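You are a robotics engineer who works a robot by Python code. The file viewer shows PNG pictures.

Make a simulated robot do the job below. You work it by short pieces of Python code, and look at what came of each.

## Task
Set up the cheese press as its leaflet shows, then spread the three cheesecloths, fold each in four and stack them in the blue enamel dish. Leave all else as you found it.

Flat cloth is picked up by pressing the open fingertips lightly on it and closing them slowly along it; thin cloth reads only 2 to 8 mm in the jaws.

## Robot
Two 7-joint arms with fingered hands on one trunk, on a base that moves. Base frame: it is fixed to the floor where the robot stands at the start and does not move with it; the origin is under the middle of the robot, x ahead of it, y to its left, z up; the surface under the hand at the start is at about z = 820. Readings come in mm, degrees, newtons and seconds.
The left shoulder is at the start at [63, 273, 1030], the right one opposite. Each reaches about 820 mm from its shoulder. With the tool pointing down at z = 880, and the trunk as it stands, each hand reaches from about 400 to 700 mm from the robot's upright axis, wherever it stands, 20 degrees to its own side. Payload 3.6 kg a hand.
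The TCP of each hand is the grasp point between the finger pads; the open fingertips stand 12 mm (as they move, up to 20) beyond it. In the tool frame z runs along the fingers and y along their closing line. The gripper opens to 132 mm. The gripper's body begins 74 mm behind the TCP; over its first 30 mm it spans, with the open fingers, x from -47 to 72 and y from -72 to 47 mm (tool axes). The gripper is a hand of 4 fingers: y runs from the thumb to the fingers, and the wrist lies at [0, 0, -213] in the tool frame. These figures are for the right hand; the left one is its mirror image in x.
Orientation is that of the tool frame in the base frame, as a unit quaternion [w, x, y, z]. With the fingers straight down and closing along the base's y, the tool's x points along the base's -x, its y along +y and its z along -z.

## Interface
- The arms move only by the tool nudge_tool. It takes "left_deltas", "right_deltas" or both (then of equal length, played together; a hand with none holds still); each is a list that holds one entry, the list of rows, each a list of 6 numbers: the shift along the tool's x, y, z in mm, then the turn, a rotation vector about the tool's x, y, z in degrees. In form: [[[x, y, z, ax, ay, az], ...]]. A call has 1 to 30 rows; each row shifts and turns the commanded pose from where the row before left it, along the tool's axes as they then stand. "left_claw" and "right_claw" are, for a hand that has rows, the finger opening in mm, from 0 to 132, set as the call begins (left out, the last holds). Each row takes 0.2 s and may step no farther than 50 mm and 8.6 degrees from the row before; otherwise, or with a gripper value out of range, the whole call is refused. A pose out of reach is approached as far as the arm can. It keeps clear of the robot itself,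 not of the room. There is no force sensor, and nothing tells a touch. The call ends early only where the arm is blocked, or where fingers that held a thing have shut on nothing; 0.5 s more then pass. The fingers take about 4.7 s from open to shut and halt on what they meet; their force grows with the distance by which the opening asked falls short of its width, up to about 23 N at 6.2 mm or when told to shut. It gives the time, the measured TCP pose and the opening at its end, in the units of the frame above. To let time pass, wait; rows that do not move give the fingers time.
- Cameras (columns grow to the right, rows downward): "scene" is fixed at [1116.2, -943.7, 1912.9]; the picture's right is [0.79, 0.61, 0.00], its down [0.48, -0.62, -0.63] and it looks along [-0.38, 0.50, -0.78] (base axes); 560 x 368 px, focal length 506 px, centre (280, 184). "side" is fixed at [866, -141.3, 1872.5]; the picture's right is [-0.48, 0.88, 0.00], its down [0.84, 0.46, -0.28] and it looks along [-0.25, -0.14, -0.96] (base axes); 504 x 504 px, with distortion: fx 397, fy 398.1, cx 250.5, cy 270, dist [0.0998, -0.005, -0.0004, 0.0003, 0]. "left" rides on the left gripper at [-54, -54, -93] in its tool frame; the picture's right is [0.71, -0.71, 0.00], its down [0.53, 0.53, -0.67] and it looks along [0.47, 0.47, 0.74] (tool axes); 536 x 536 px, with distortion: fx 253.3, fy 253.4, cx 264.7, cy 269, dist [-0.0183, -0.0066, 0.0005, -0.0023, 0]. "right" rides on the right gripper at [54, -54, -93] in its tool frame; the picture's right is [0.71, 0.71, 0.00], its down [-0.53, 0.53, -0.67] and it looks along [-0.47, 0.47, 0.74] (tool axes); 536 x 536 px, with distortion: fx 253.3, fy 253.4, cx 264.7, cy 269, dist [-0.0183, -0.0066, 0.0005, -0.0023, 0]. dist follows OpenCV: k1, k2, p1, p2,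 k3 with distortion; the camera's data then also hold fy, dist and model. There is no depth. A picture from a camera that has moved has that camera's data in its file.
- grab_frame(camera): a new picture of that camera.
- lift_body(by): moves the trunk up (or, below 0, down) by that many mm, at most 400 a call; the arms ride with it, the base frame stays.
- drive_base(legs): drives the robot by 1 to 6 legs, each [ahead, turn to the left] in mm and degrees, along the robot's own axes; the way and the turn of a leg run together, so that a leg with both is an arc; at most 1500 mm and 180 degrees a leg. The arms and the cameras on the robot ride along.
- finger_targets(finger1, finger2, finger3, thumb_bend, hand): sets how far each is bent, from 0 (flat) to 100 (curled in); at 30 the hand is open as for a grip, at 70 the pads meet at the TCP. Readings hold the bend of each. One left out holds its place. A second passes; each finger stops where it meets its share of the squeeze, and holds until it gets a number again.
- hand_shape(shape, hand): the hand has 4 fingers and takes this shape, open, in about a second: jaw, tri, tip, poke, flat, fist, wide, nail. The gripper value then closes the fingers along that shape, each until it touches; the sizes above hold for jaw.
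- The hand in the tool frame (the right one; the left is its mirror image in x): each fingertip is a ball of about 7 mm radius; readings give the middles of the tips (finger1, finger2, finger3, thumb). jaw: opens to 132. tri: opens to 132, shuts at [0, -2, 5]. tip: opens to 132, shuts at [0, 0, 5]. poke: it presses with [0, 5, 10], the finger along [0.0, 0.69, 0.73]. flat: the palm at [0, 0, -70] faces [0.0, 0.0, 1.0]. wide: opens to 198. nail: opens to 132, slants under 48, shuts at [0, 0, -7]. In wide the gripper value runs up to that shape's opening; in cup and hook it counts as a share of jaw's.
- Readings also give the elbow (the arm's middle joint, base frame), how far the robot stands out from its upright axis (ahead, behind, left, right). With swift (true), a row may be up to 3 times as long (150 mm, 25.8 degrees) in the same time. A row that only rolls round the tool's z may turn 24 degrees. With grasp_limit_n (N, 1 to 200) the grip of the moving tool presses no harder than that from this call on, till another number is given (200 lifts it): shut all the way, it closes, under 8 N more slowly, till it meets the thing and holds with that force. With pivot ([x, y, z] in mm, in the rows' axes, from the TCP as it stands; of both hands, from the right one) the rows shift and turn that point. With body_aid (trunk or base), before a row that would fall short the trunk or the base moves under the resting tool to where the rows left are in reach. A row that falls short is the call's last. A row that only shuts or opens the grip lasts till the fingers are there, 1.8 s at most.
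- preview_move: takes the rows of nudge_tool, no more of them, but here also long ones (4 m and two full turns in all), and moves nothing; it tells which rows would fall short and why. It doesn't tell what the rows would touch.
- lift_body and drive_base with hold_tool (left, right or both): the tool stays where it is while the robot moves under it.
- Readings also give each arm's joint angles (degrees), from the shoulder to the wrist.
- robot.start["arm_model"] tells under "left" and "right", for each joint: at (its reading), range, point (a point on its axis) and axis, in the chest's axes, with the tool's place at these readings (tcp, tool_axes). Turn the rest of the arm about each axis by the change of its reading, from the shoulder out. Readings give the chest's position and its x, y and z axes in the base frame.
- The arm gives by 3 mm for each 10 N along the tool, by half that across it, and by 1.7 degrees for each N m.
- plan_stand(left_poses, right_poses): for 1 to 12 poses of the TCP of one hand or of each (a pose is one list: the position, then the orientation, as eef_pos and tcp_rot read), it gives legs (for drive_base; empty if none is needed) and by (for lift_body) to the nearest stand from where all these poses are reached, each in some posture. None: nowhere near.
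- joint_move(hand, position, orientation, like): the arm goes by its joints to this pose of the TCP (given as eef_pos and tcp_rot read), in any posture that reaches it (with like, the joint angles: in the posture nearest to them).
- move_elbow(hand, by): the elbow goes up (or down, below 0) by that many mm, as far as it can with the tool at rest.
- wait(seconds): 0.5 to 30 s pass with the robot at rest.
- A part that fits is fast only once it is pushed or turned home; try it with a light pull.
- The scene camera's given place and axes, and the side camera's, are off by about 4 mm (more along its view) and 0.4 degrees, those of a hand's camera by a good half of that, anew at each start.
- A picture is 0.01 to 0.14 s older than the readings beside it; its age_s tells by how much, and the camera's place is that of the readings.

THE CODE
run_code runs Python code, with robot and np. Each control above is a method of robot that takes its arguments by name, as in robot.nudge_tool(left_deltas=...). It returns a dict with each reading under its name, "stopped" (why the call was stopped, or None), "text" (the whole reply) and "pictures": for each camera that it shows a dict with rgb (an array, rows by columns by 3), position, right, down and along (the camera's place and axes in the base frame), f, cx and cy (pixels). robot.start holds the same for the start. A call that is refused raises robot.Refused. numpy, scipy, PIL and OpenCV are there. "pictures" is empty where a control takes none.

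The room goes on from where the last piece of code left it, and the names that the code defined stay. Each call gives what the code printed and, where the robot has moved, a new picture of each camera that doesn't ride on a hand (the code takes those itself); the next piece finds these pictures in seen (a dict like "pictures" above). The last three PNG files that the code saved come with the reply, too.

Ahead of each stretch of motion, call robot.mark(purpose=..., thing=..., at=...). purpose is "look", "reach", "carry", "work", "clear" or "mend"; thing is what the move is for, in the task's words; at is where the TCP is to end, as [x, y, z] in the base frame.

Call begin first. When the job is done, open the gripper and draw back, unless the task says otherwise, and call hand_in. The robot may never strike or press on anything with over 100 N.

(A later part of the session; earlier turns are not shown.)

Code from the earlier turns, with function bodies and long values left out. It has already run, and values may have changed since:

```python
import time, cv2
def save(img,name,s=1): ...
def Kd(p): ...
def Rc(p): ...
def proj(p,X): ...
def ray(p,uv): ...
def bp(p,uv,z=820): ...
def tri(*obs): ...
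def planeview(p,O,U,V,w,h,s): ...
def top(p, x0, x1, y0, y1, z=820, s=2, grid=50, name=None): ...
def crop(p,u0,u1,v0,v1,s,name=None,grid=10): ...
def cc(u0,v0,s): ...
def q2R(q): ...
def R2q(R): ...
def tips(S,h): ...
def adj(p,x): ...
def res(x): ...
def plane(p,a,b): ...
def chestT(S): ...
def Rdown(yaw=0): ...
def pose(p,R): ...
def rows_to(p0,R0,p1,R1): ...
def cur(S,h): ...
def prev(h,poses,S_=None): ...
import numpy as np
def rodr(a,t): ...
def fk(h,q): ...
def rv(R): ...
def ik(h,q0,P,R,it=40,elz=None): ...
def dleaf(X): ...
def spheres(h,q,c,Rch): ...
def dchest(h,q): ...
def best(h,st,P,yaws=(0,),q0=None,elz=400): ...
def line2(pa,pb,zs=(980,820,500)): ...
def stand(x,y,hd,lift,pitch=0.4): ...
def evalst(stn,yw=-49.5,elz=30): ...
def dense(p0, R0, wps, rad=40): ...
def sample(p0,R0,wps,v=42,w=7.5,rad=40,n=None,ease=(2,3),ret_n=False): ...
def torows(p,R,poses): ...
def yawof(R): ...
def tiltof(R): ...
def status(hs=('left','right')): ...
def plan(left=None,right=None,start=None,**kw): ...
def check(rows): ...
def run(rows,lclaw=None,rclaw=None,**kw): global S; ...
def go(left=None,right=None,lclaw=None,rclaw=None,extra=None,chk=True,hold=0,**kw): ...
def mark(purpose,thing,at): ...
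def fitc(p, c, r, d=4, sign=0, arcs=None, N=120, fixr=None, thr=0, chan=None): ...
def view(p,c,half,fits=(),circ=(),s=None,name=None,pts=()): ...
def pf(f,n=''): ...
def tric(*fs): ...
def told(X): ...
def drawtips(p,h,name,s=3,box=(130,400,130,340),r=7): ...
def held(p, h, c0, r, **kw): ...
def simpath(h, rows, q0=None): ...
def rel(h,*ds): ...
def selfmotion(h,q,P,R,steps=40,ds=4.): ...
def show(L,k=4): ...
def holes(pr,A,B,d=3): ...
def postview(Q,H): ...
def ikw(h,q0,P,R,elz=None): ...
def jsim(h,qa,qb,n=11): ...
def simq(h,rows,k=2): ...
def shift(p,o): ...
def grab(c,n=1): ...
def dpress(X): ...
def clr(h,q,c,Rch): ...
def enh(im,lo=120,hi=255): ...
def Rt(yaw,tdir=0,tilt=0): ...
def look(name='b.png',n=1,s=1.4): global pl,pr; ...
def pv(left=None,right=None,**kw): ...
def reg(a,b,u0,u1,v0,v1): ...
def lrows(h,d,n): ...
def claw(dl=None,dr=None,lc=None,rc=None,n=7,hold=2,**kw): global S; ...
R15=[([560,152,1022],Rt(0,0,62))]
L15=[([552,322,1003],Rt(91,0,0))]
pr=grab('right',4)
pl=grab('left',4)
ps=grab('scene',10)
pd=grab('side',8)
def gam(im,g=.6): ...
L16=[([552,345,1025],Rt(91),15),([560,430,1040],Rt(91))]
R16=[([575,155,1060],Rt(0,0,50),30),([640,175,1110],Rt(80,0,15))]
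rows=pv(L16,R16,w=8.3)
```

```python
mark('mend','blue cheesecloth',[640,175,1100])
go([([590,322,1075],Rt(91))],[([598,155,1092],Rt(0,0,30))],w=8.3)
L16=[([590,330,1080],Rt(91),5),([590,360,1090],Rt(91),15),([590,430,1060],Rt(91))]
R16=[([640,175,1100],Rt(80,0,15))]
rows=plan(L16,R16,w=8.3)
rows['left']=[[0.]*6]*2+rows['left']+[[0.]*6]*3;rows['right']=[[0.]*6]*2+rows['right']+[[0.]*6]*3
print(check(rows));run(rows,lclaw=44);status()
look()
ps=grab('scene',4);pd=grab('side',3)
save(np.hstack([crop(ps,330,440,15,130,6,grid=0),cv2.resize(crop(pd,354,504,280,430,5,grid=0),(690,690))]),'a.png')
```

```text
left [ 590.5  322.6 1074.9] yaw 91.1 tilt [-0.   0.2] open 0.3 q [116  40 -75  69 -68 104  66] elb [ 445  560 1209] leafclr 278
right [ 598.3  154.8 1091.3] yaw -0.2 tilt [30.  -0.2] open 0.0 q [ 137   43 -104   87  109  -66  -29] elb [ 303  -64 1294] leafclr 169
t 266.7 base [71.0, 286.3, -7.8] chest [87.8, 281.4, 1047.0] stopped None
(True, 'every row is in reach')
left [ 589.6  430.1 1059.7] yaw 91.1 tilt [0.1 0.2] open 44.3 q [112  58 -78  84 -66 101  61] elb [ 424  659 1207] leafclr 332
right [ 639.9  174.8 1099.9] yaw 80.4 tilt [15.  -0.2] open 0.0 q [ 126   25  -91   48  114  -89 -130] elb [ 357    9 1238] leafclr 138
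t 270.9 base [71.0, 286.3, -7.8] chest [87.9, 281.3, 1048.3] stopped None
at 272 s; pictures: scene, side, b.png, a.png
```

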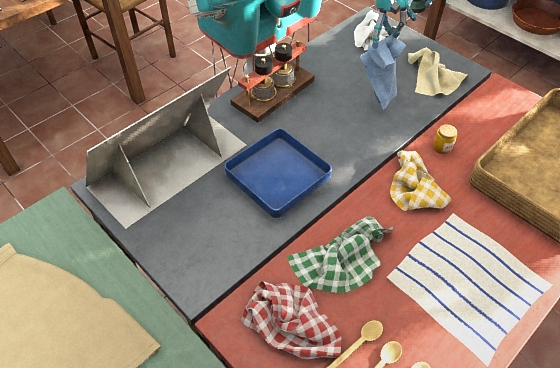

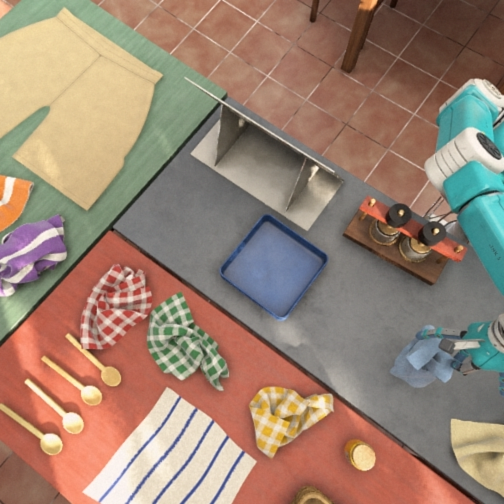

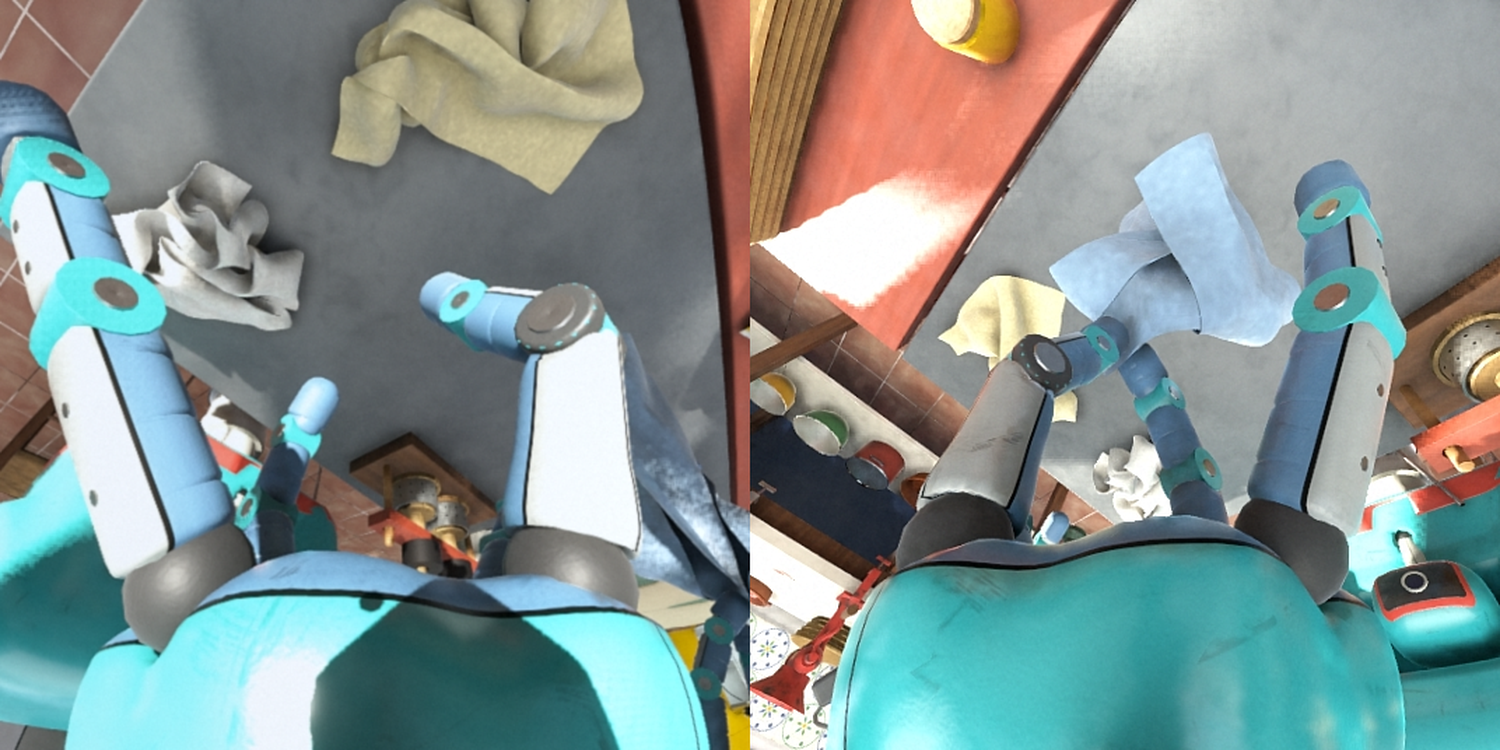

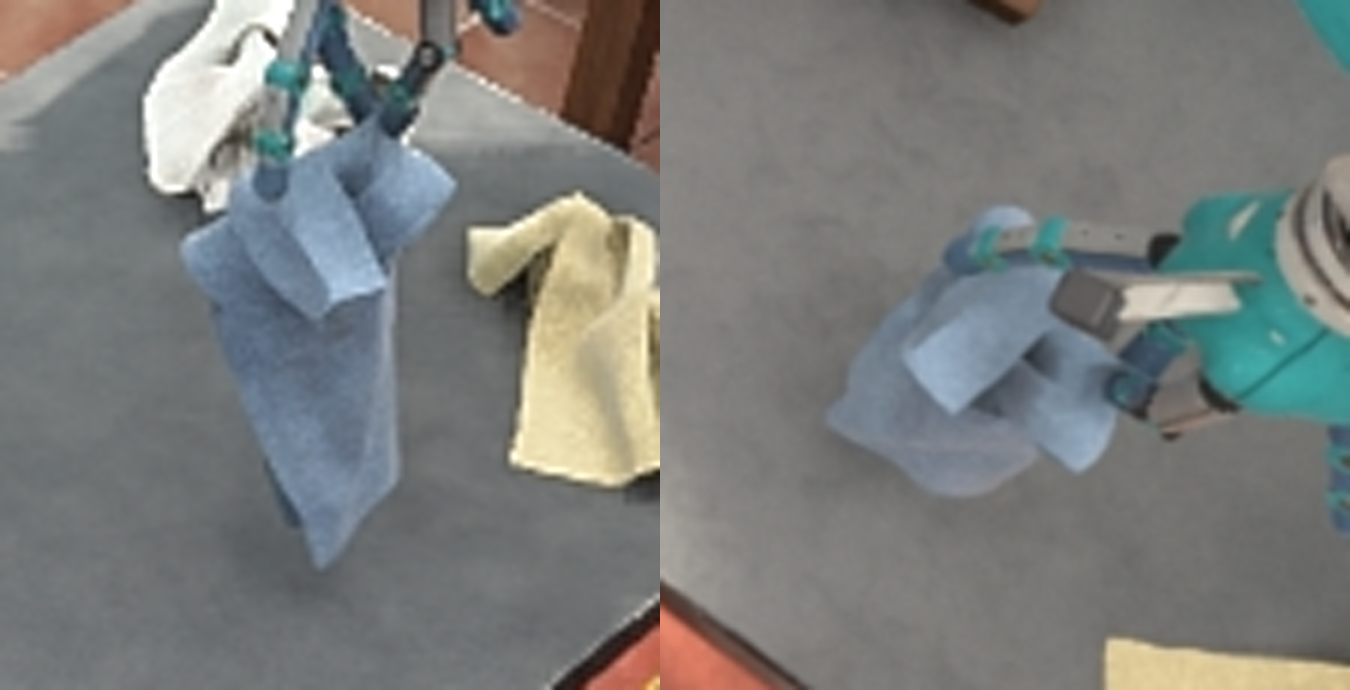

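```python
ps=grab('scene',10);pd=grab('side',8);pl=grab('left',3)
save(np.hstack([gam(crop(ps,350,415,30,120,9,grid=5),.8),cv2.resize(gam(crop(pd,380,470,315,400,9,grid=10),.8),(858,810))]),'a.png')
save(gam(crop(pl,400,536,200,470,3.5,grid=10),.7),'b.png')
X,e=tri((ps,(383.3,109.6)),(pd,(389.8,370.8)));print(X,e,proj(pl,X))
for z in (860,880,900,920,940): 
    Y=bp(ps,(379.3,102.5),z);print(z,np.round(Y),np.round(proj(pl,Y)),np.round(proj(pd,Y)))
print(tri((ps,(396.3,95)),(pd,(420,388))))
```

```text
[674.39856365 143.49921688 859.89936472] [array([-0.7, -0.2]), array([-0.1,  1. ])] [440.22550071 249.81523953]
860 [651. 164. 860.] [419. 251.] [401. 367.]
880 [660. 143. 880.] [437. 264.] [394. 366.]
900 [669. 121. 900.] [456. 278.] [387. 364.]
920 [678. 100. 920.] [475. 293.] [380. 363.]
940 [687.  79. 940.] [495. 308.] [373. 361.]
(array([676.83451435, 216.800257  , 867.9801849 ]), [array([-0.3, -0.1]), array([-0. ,  0.5])])
at 273 s; pictures: a.png, b.png
```

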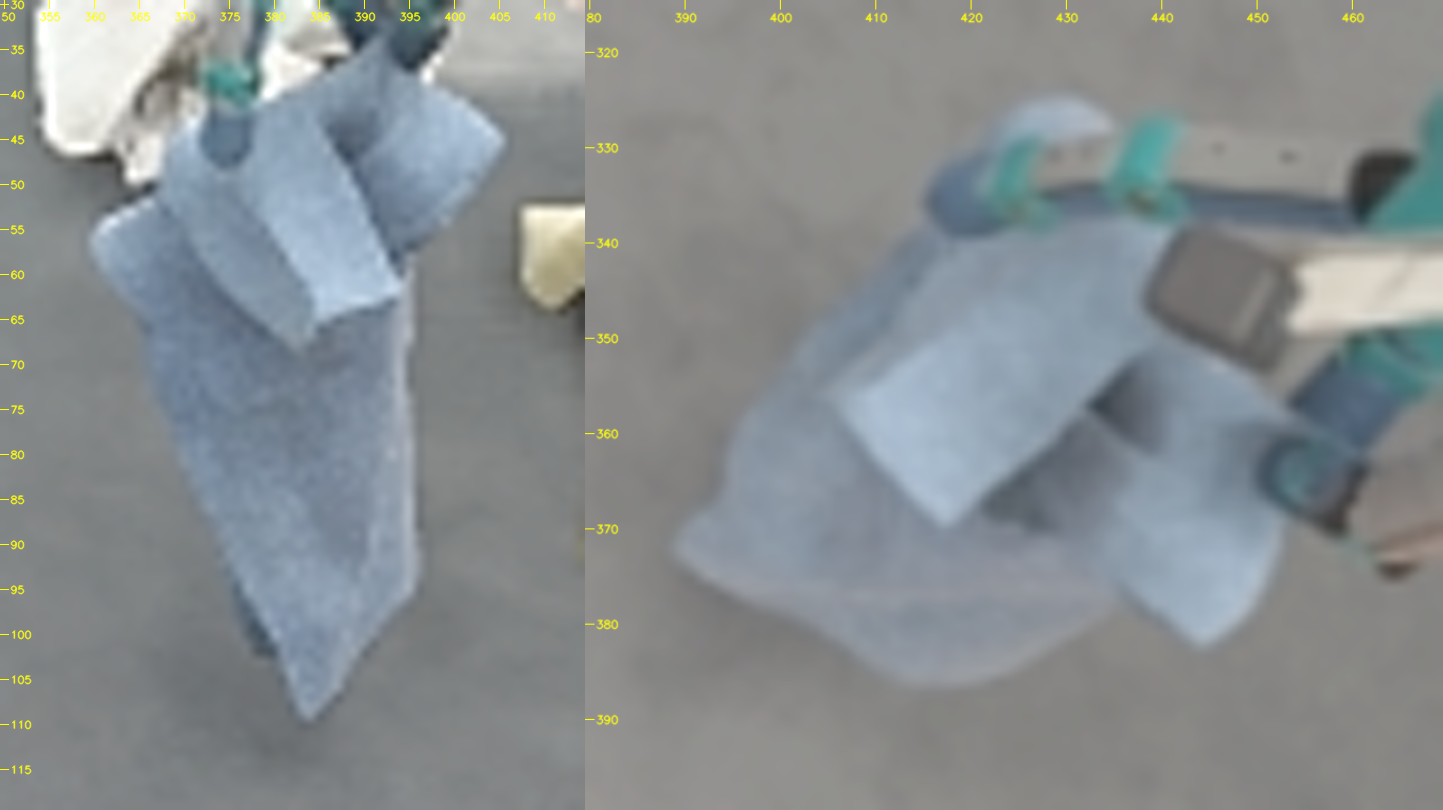

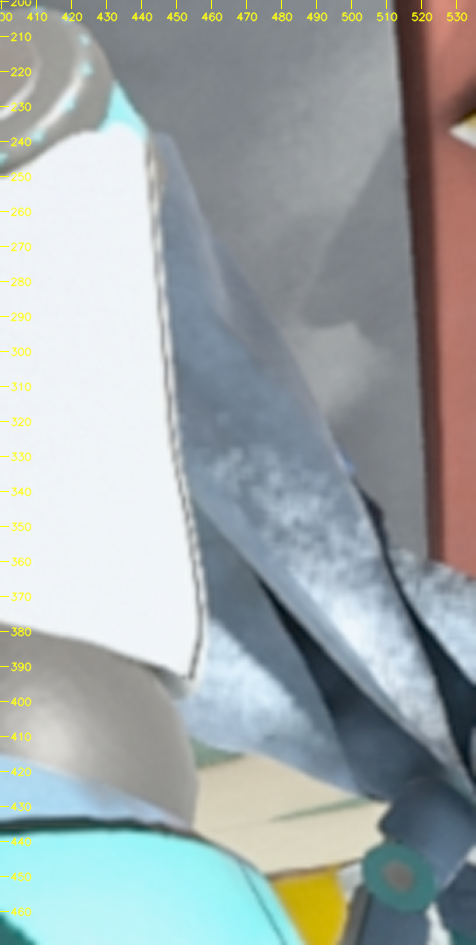

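```python
R17=[([470,238,1085],Rt(-10,0,5),25),([700,232,872],Rt(-10,0,22))]
L17=[([560,470,1050],Rt(91))]
rows=pv(L17,R17,v=24,w=8.3);simq('right',rows['right'],3)
```

```text
26 every row is in reach
[ 634  177 1099] [ 126   26  -91   50  115  -89 -125] [ 356    6 1240] 139 0
[ 591  193 1096] [130  29 -93  61 119 -89 -95] [ 344   -3 1258] 149 0
[ 545  210 1092] [133  31 -95  71 124 -87 -64] [ 330   -7 1277] 159 0
[ 499  227 1088] [138  32 -97  79 131 -84 -35] [ 314   -9 1295] 168 0
[ 497  237 1060] [ 138   32 -100   83  132  -78  -18] [ 314   -5 1295] 156 0
[ 549  236 1012] [ 133   28 -104   79  126  -71  -20] [ 338    7 1267] 129 0
[601 235 963] [ 127   23 -107   72  120  -65  -22] [ 361   22 1231] 131 0
[654 233 915] [ 120   16 -110   61  116  -61  -26] [ 381   41 1186] 111 0
[695 232 876] [ 113   10 -111   47  114  -58  -31] [ 392   62 1138] 81 0
[700 232 872] [ 113    9 -111   45  114  -58  -32] [ 392   65 1132] 76 0
at 273 s; pictures: scene, side
```

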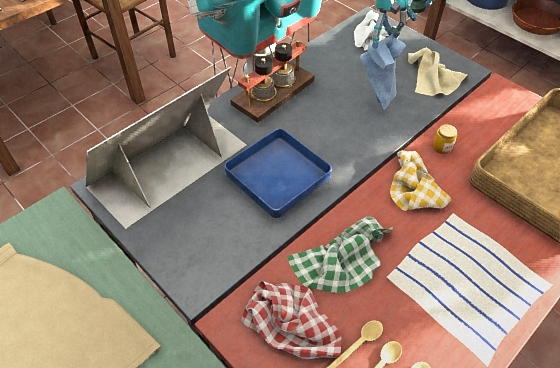

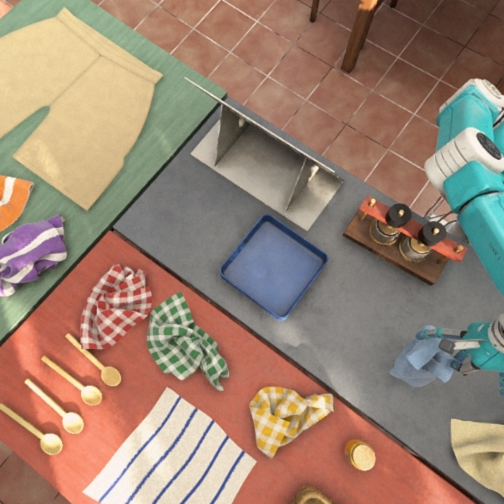

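```python
mark('mend','blue cheesecloth',[472,238,1082])
go(right=[([472,238,1082],Rt(-10,0,5))],v=26,w=8.3,hold=1)
look()
ps=grab('scene',6);pd=grab('side',4)
save(np.hstack([gam(crop(ps,310,400,0,90,8,grid=5),.8),cv2.resize(gam(crop(pd,404,504,250,350,8,grid=10),.8),(720,720))]),'a.png')
```

```text
right [ 472.5  238.4 1082.3] yaw -10.1 tilt [5. 0.] open 0.0 q [141  33 -99  84 136 -81 -18] elb [ 300   -7 1309] leafclr 173
t 276.4 base [71.0, 286.3, -7.8] chest [87.8, 281.2, 1047.8] stopped None
at 277 s; pictures: scene, side, b.png, a.png
```

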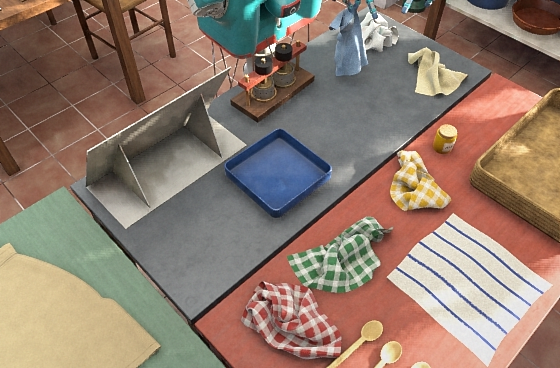

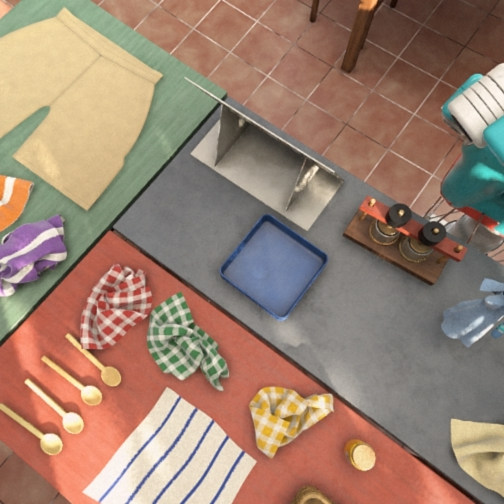

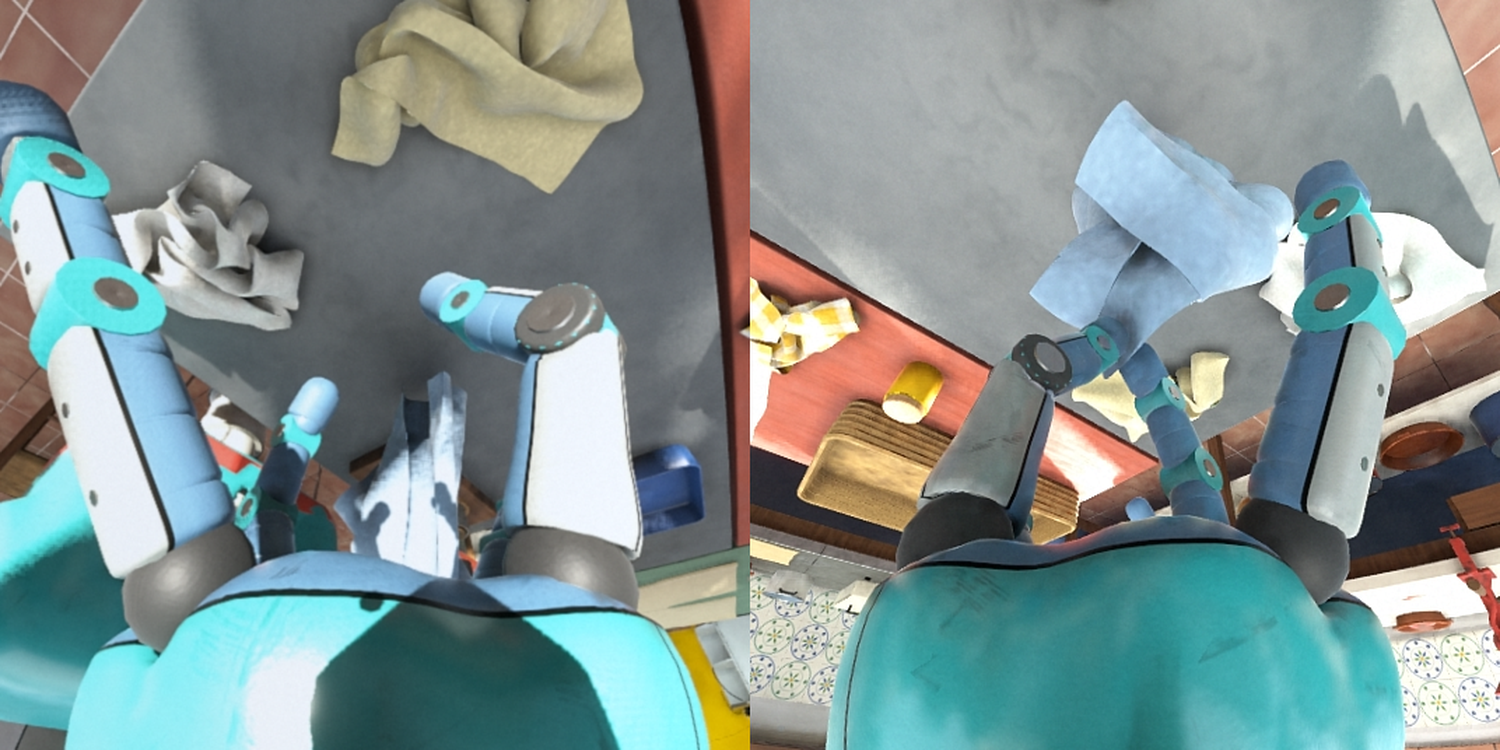

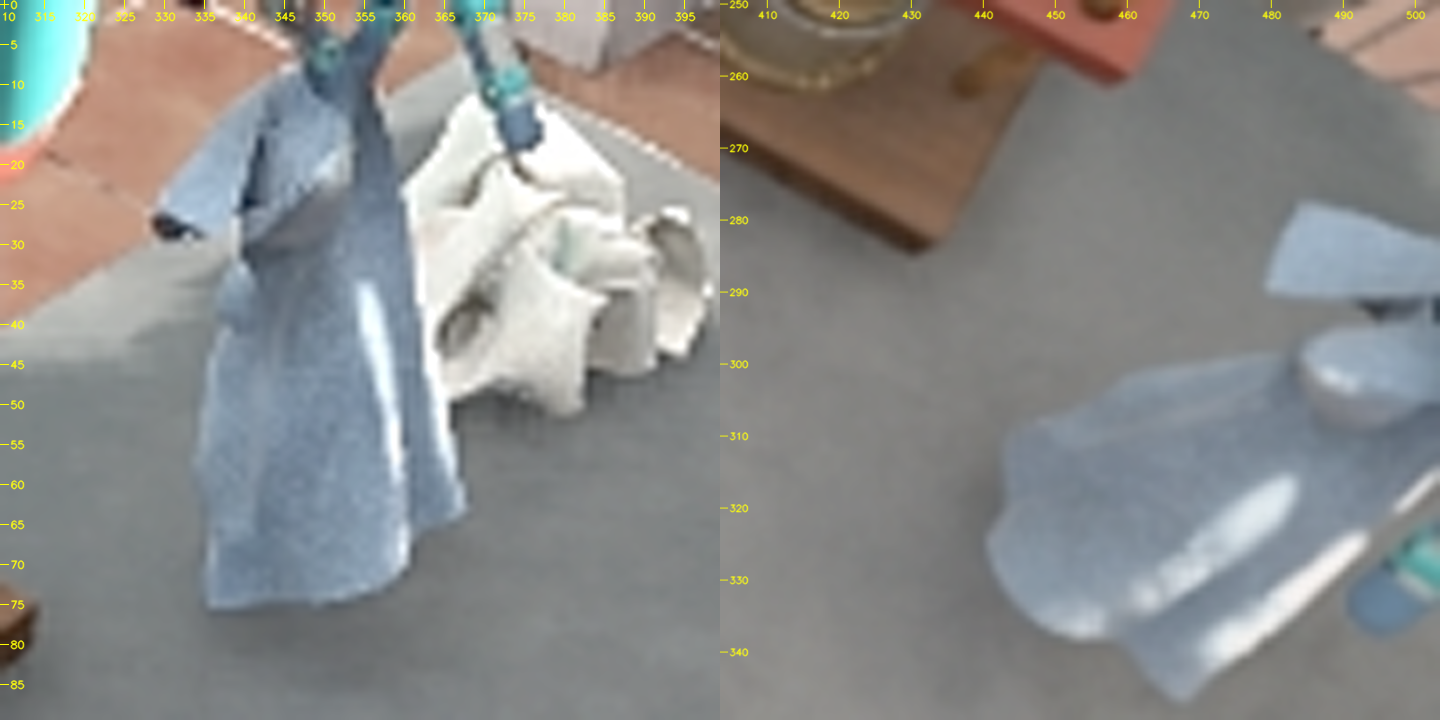

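```python
R18=[([490,237,1058],Rt(-10,0,5),20),([700,225,875],Rt(-10,0,22))]
mark('mend','blue cheesecloth',R18[-1][0])
go(right=R18,v=24)
look()
ps=grab('scene',6);pd=grab('side',4)
save(np.hstack([top(ps,400,760,40,400,s=2.1),top(pl,400,760,40,400,s=2.1)]),'a.png')
```

```text
right [699.5 224.3 875. ] yaw -10.6 tilt [22.1  0.1] open 0.0 q [ 114   11 -113   48  115  -57  -32] elb [ 391   57 1141] leafclr 82
t 280.7 base [71.0, 286.3, -7.8] chest [88.0, 281.2, 1047.7] stopped None
at 281 s; pictures: scene, side, b.png, a.png
```

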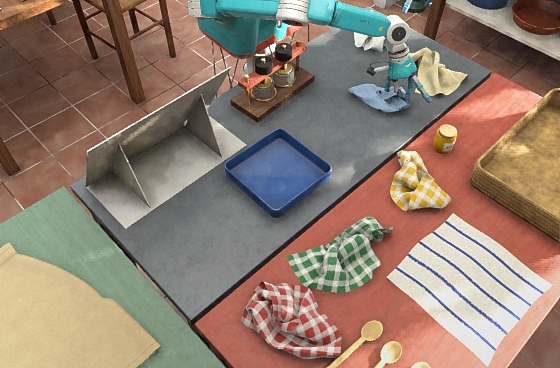

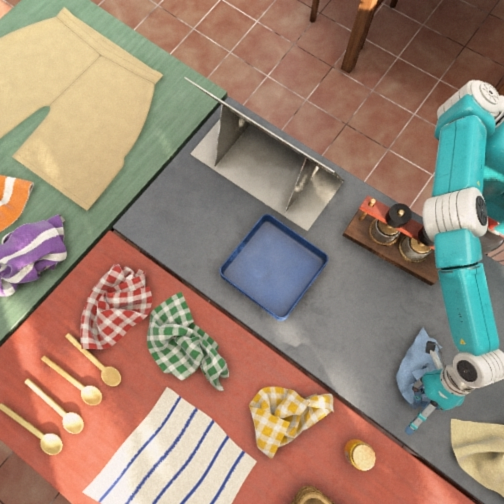

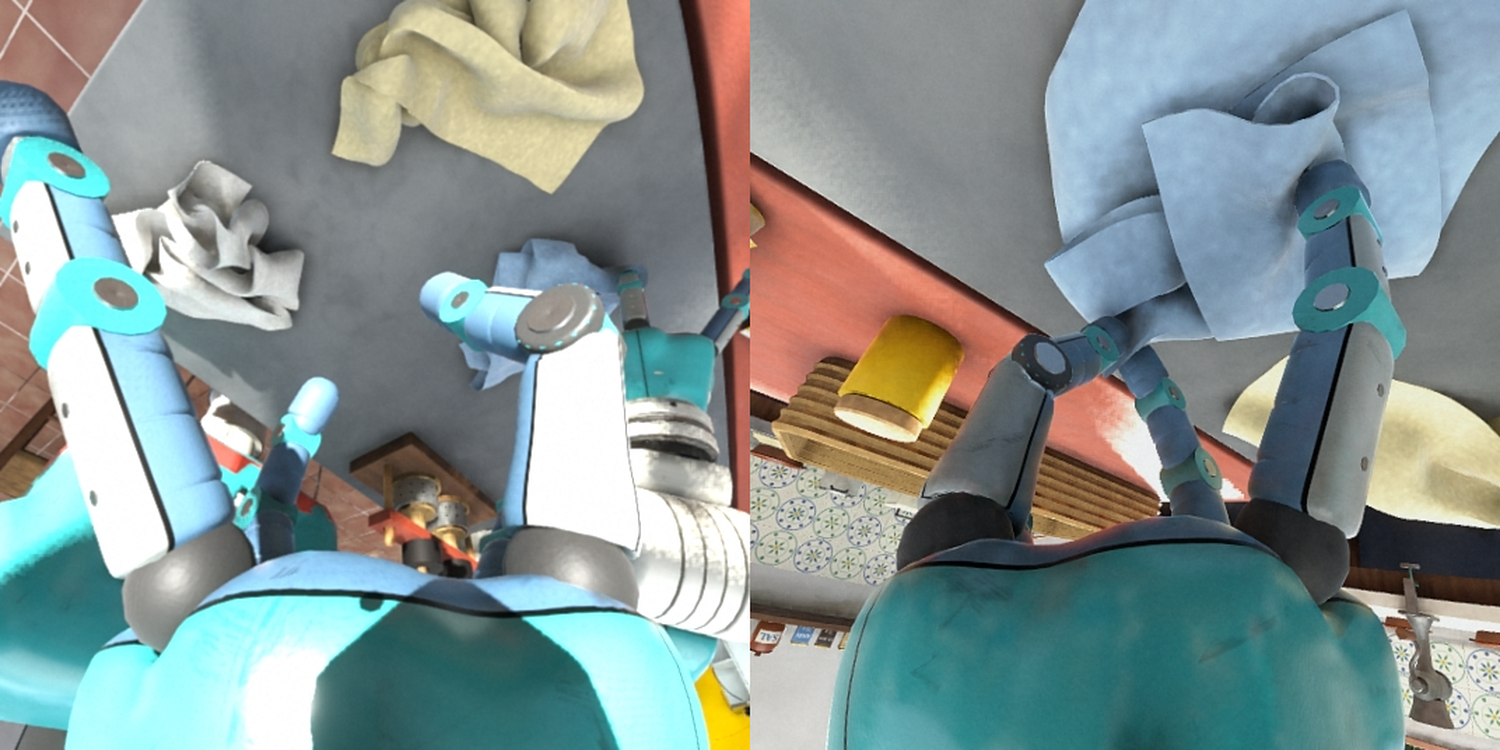

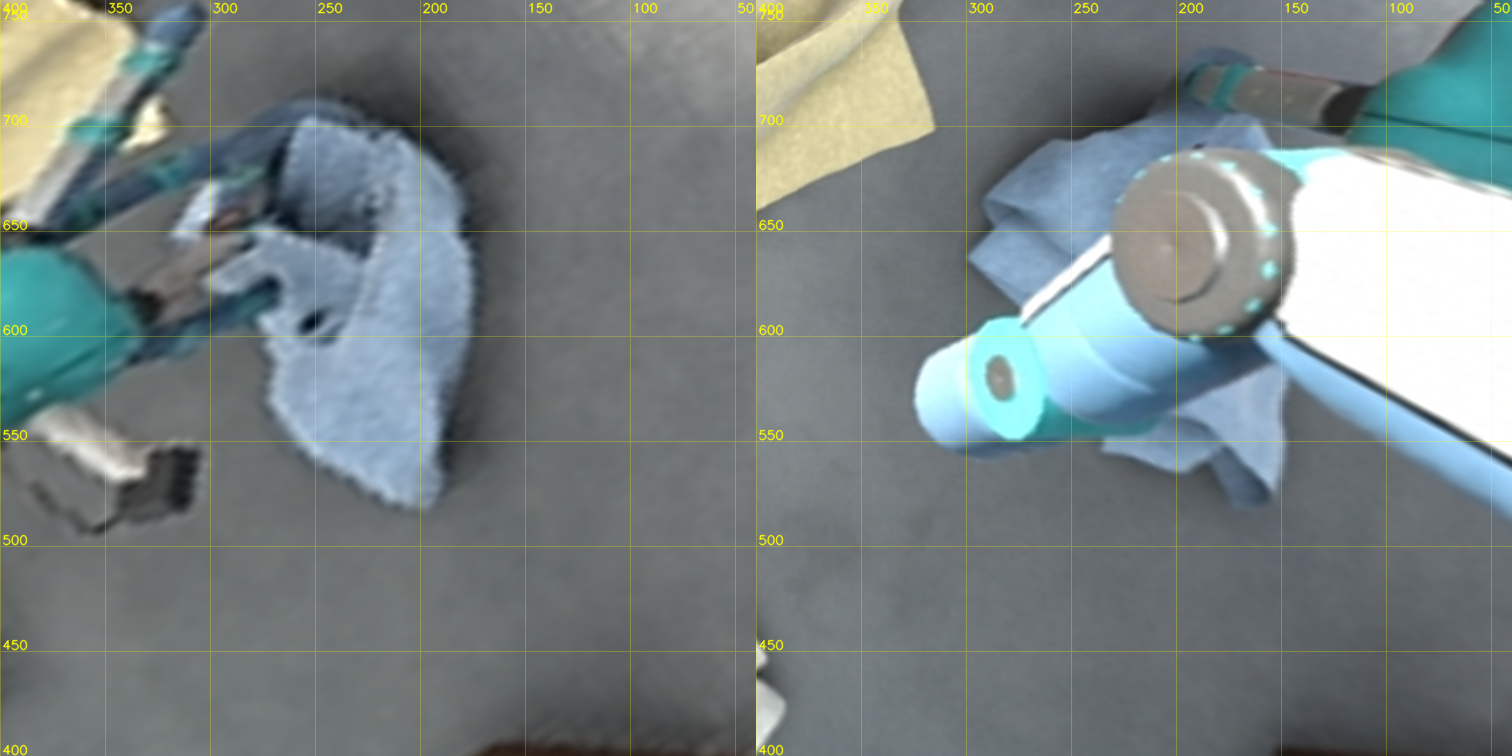

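```python
mark('mend','blue cheesecloth',[520,120,960])
R19=[([700,225,880],Rt(-10,0,22),3),([690,215,940],Rt(-10,0,18),30),([540,130,965],Rt(-10,0,0))]
rows=plan(right=R19,v=34);rows['right']=[[0.]*6]*3+rows['right'];print(check(rows));simq('right',rows['right'],3)
run(rows,rclaw=44);status()
look()
ps=grab('scene',6);pd=grab('side',4)
save(np.hstack([top(ps,470,770,100,380,z=830,s=2.6),top(pr,470,770,100,380,z=830,s=2.6)]),'a.png')
```

```text
(True, 'every row is in reach')
[700 224 875] [ 114   11 -113   47  115  -57  -32] [ 392   58 1139] 81 0
[699 224 886] [ 114   11 -112   47  116  -59  -33] [ 391   58 1143] 84 0
[660 198 945] [ 120   20 -109   56  121  -68  -35] [ 380   23 1192] 114 0
[583 154 958] [ 124   33 -108   77  125  -71  -31] [ 358  -40 1231] 130 0
[540 130 965] [ 126   40 -108   86  128  -73  -30] [ 342  -71 1244] 109 0
left [ 589.4  429.9 1059.5] yaw 91.2 tilt [0.1 0.2] open 44.3 q [112  58 -78  84 -66 101  61] elb [ 424  659 1207] leafclr 331
right [540.7 130.3 965.5] yaw -10.2 tilt [-0.3  0.1] open 45.6 q [ 126   40 -108   86  128  -74  -30] elb [ 342  -71 1244] leafclr 112
t 284.4 base [71.0, 286.3, -7.8] chest [88.0, 281.1, 1048.0] stopped None
at 284 s; pictures: scene, side, b.png, a.png
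```

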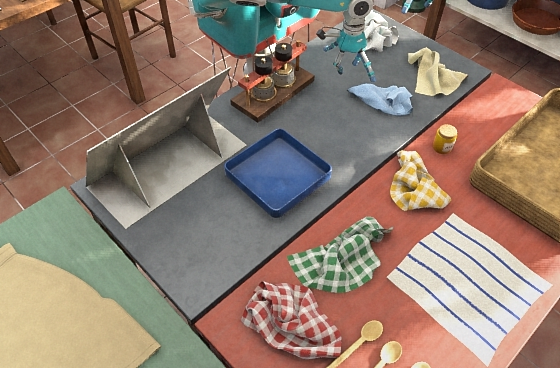

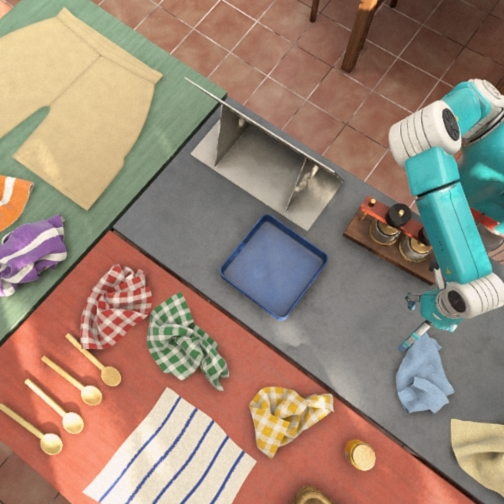

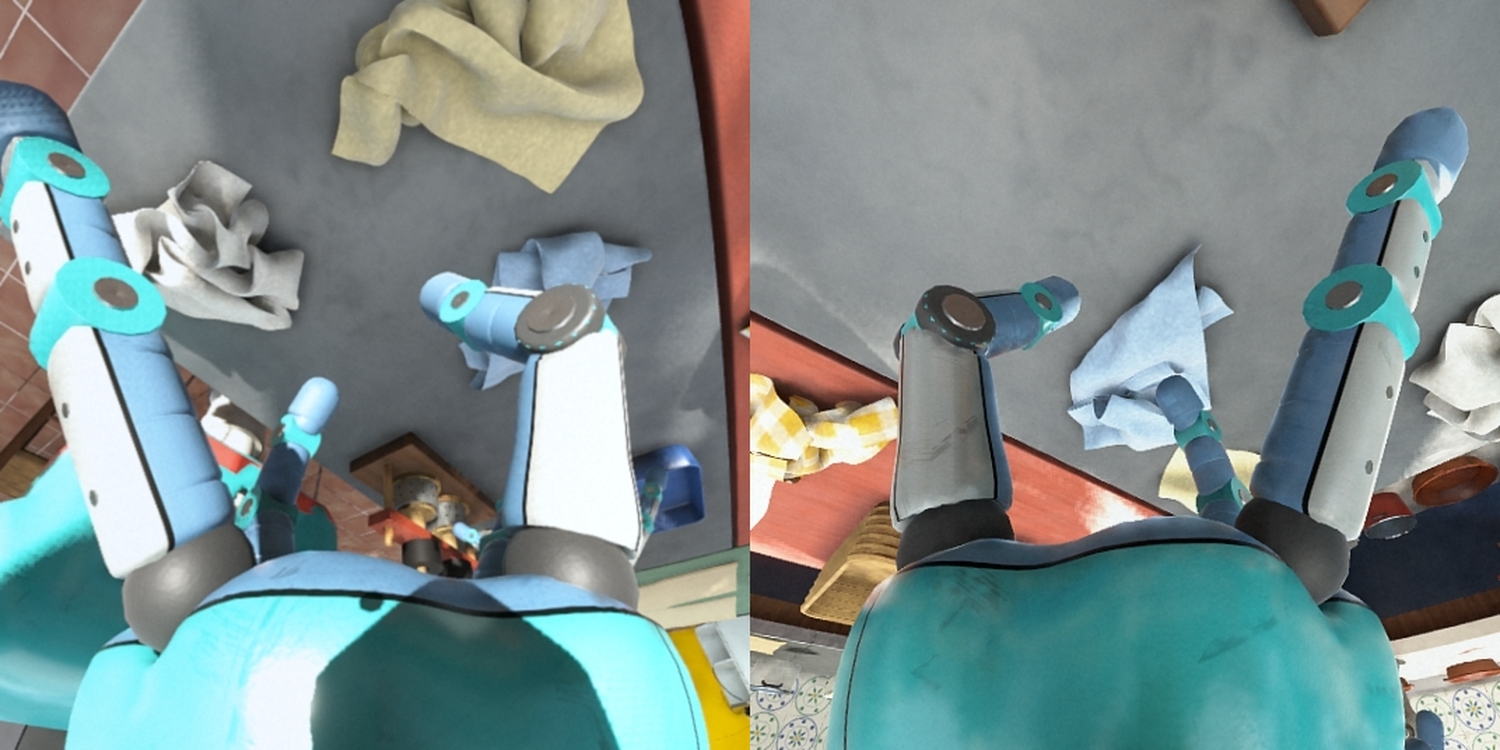

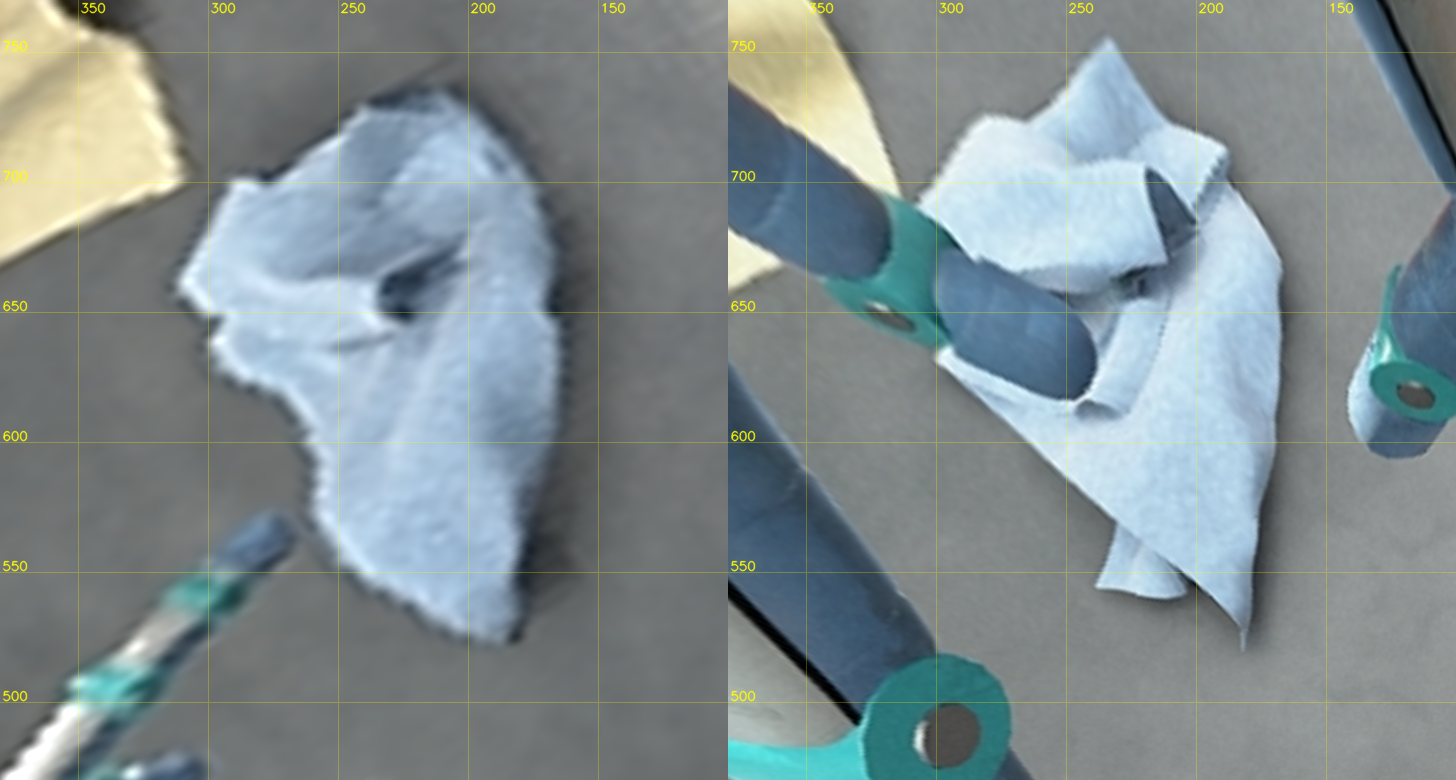

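```python
pr=grab('right',5);pl=grab('left',5);pd=grab('side',8)
save(crop(pr,215,365,160,330,5.5,grid=10),'a.png')
save(gam(crop(pl,315,475,155,290,6,grid=10),.7),'b.png')
save(crop(pd,385,465,325,420,9,grid=10),'c.png')
```

```text
at 284 s; pictures: a.png, b.png, c.png
```

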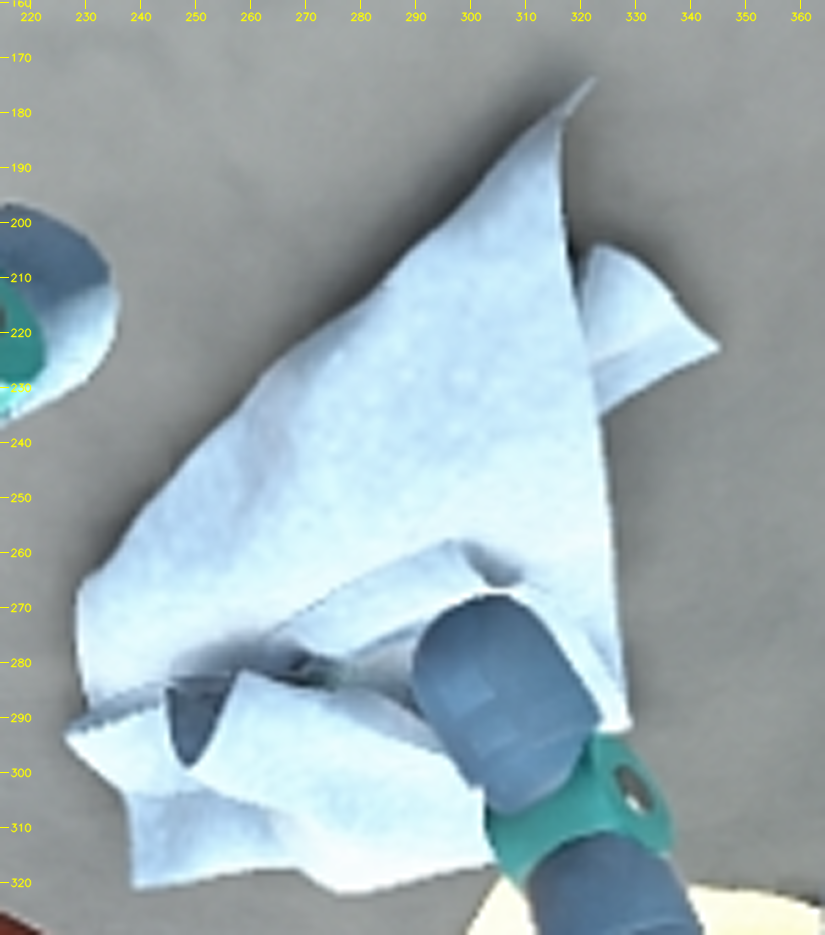

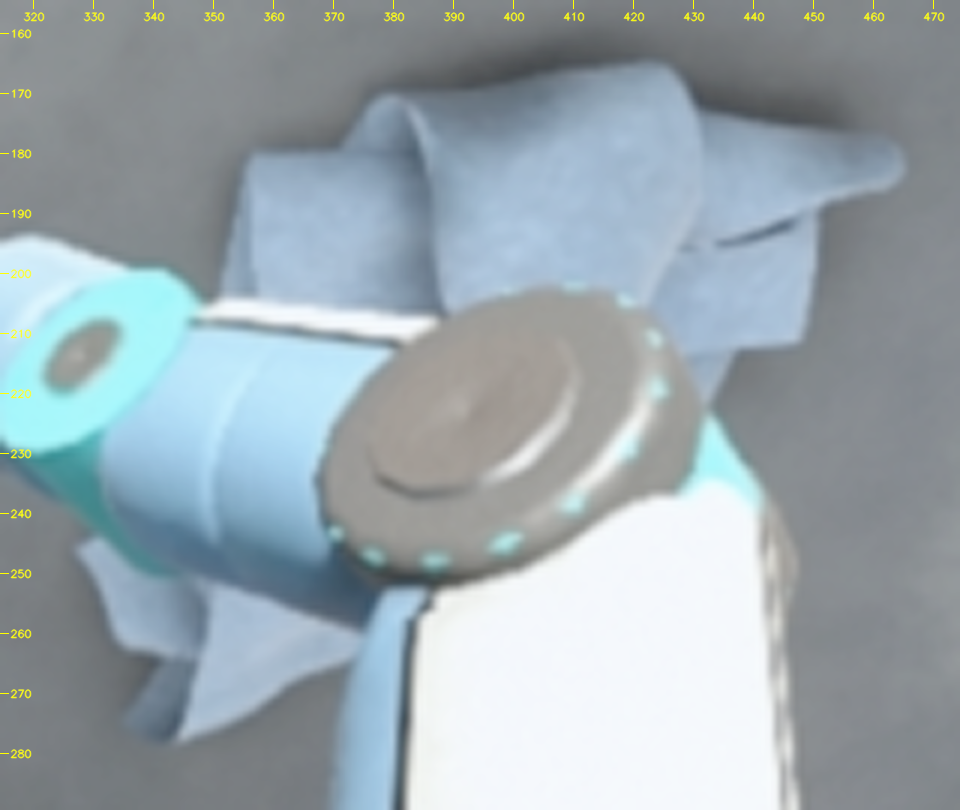

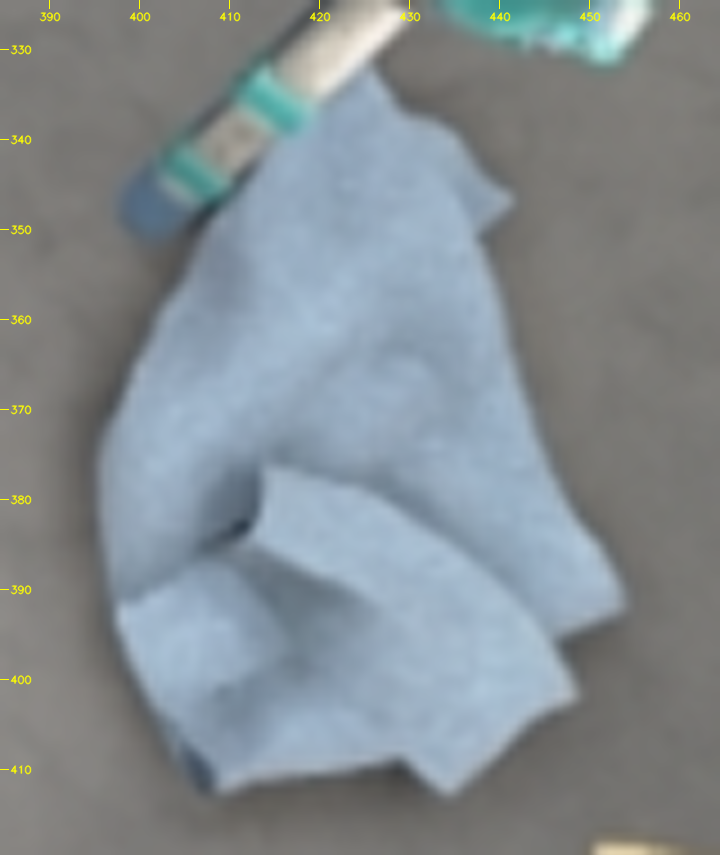

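```python
ps=grab('scene',10)
for nm,a,b in (('T corner',(322.5,173.6),(335,275.2)),('T crest',(316,182),(344,278)),('C',(345.3,222.6),(327,246.2)),('C hem',(323,204),(334,261.5)),('F1',(329,292),(356,180))):
    X,e=tri((pr,a),(pl,b));print(nm,np.round(X,1),np.round(e,1).tolist(),'side',np.round(proj(pd,X),1),'scene',np.round(proj(ps,X),1))
for uv in ((335,275.2),(340,270),(346,264)): print(np.round(bp(pl,uv,822),1))
save(gam(crop(ps,340,420,75,125,14,grid=5),.9),'a.png')
save(gam(crop(pl,318,385,235,288,16,grid=5),.7),'b.png')
save(crop(pr,285,355,165,240,12,grid=5),'c.png')
```

```text
T corner [520.4 181.2 830.5] [[-1.2, 0.7], [-0.7, 0.2]] side [423.1 325.5] scene [345.7  89.4]
T crest [529.8 176.3 841.4] [[-3.7, 2.3], [-2.2, 0.5]] side [421.6 327.2] scene [347.7  88.7]
C [545.7 240.3 826.5] [[-0.6, 0.3], [-0.4, 0.1]] side [441.4 345.8] scene [362.1  84.1]
C hem [539.6 205.5 828.4] [[2.5, -1.3], [1.7, -0.4]] side [429.2 336.8] scene [354.8  88.4]
F1 [636.  304.1 825.7] [[-0.7, 0.4], [-0.8, 0.2]] side [453.8 391.8] scene [396.   85.5]
[518.4 172.8 822. ]
[531.8 177.3 822. ]
[547.  182.1 822. ]
at 284 s; pictures: a.png, b.png, c.png
```

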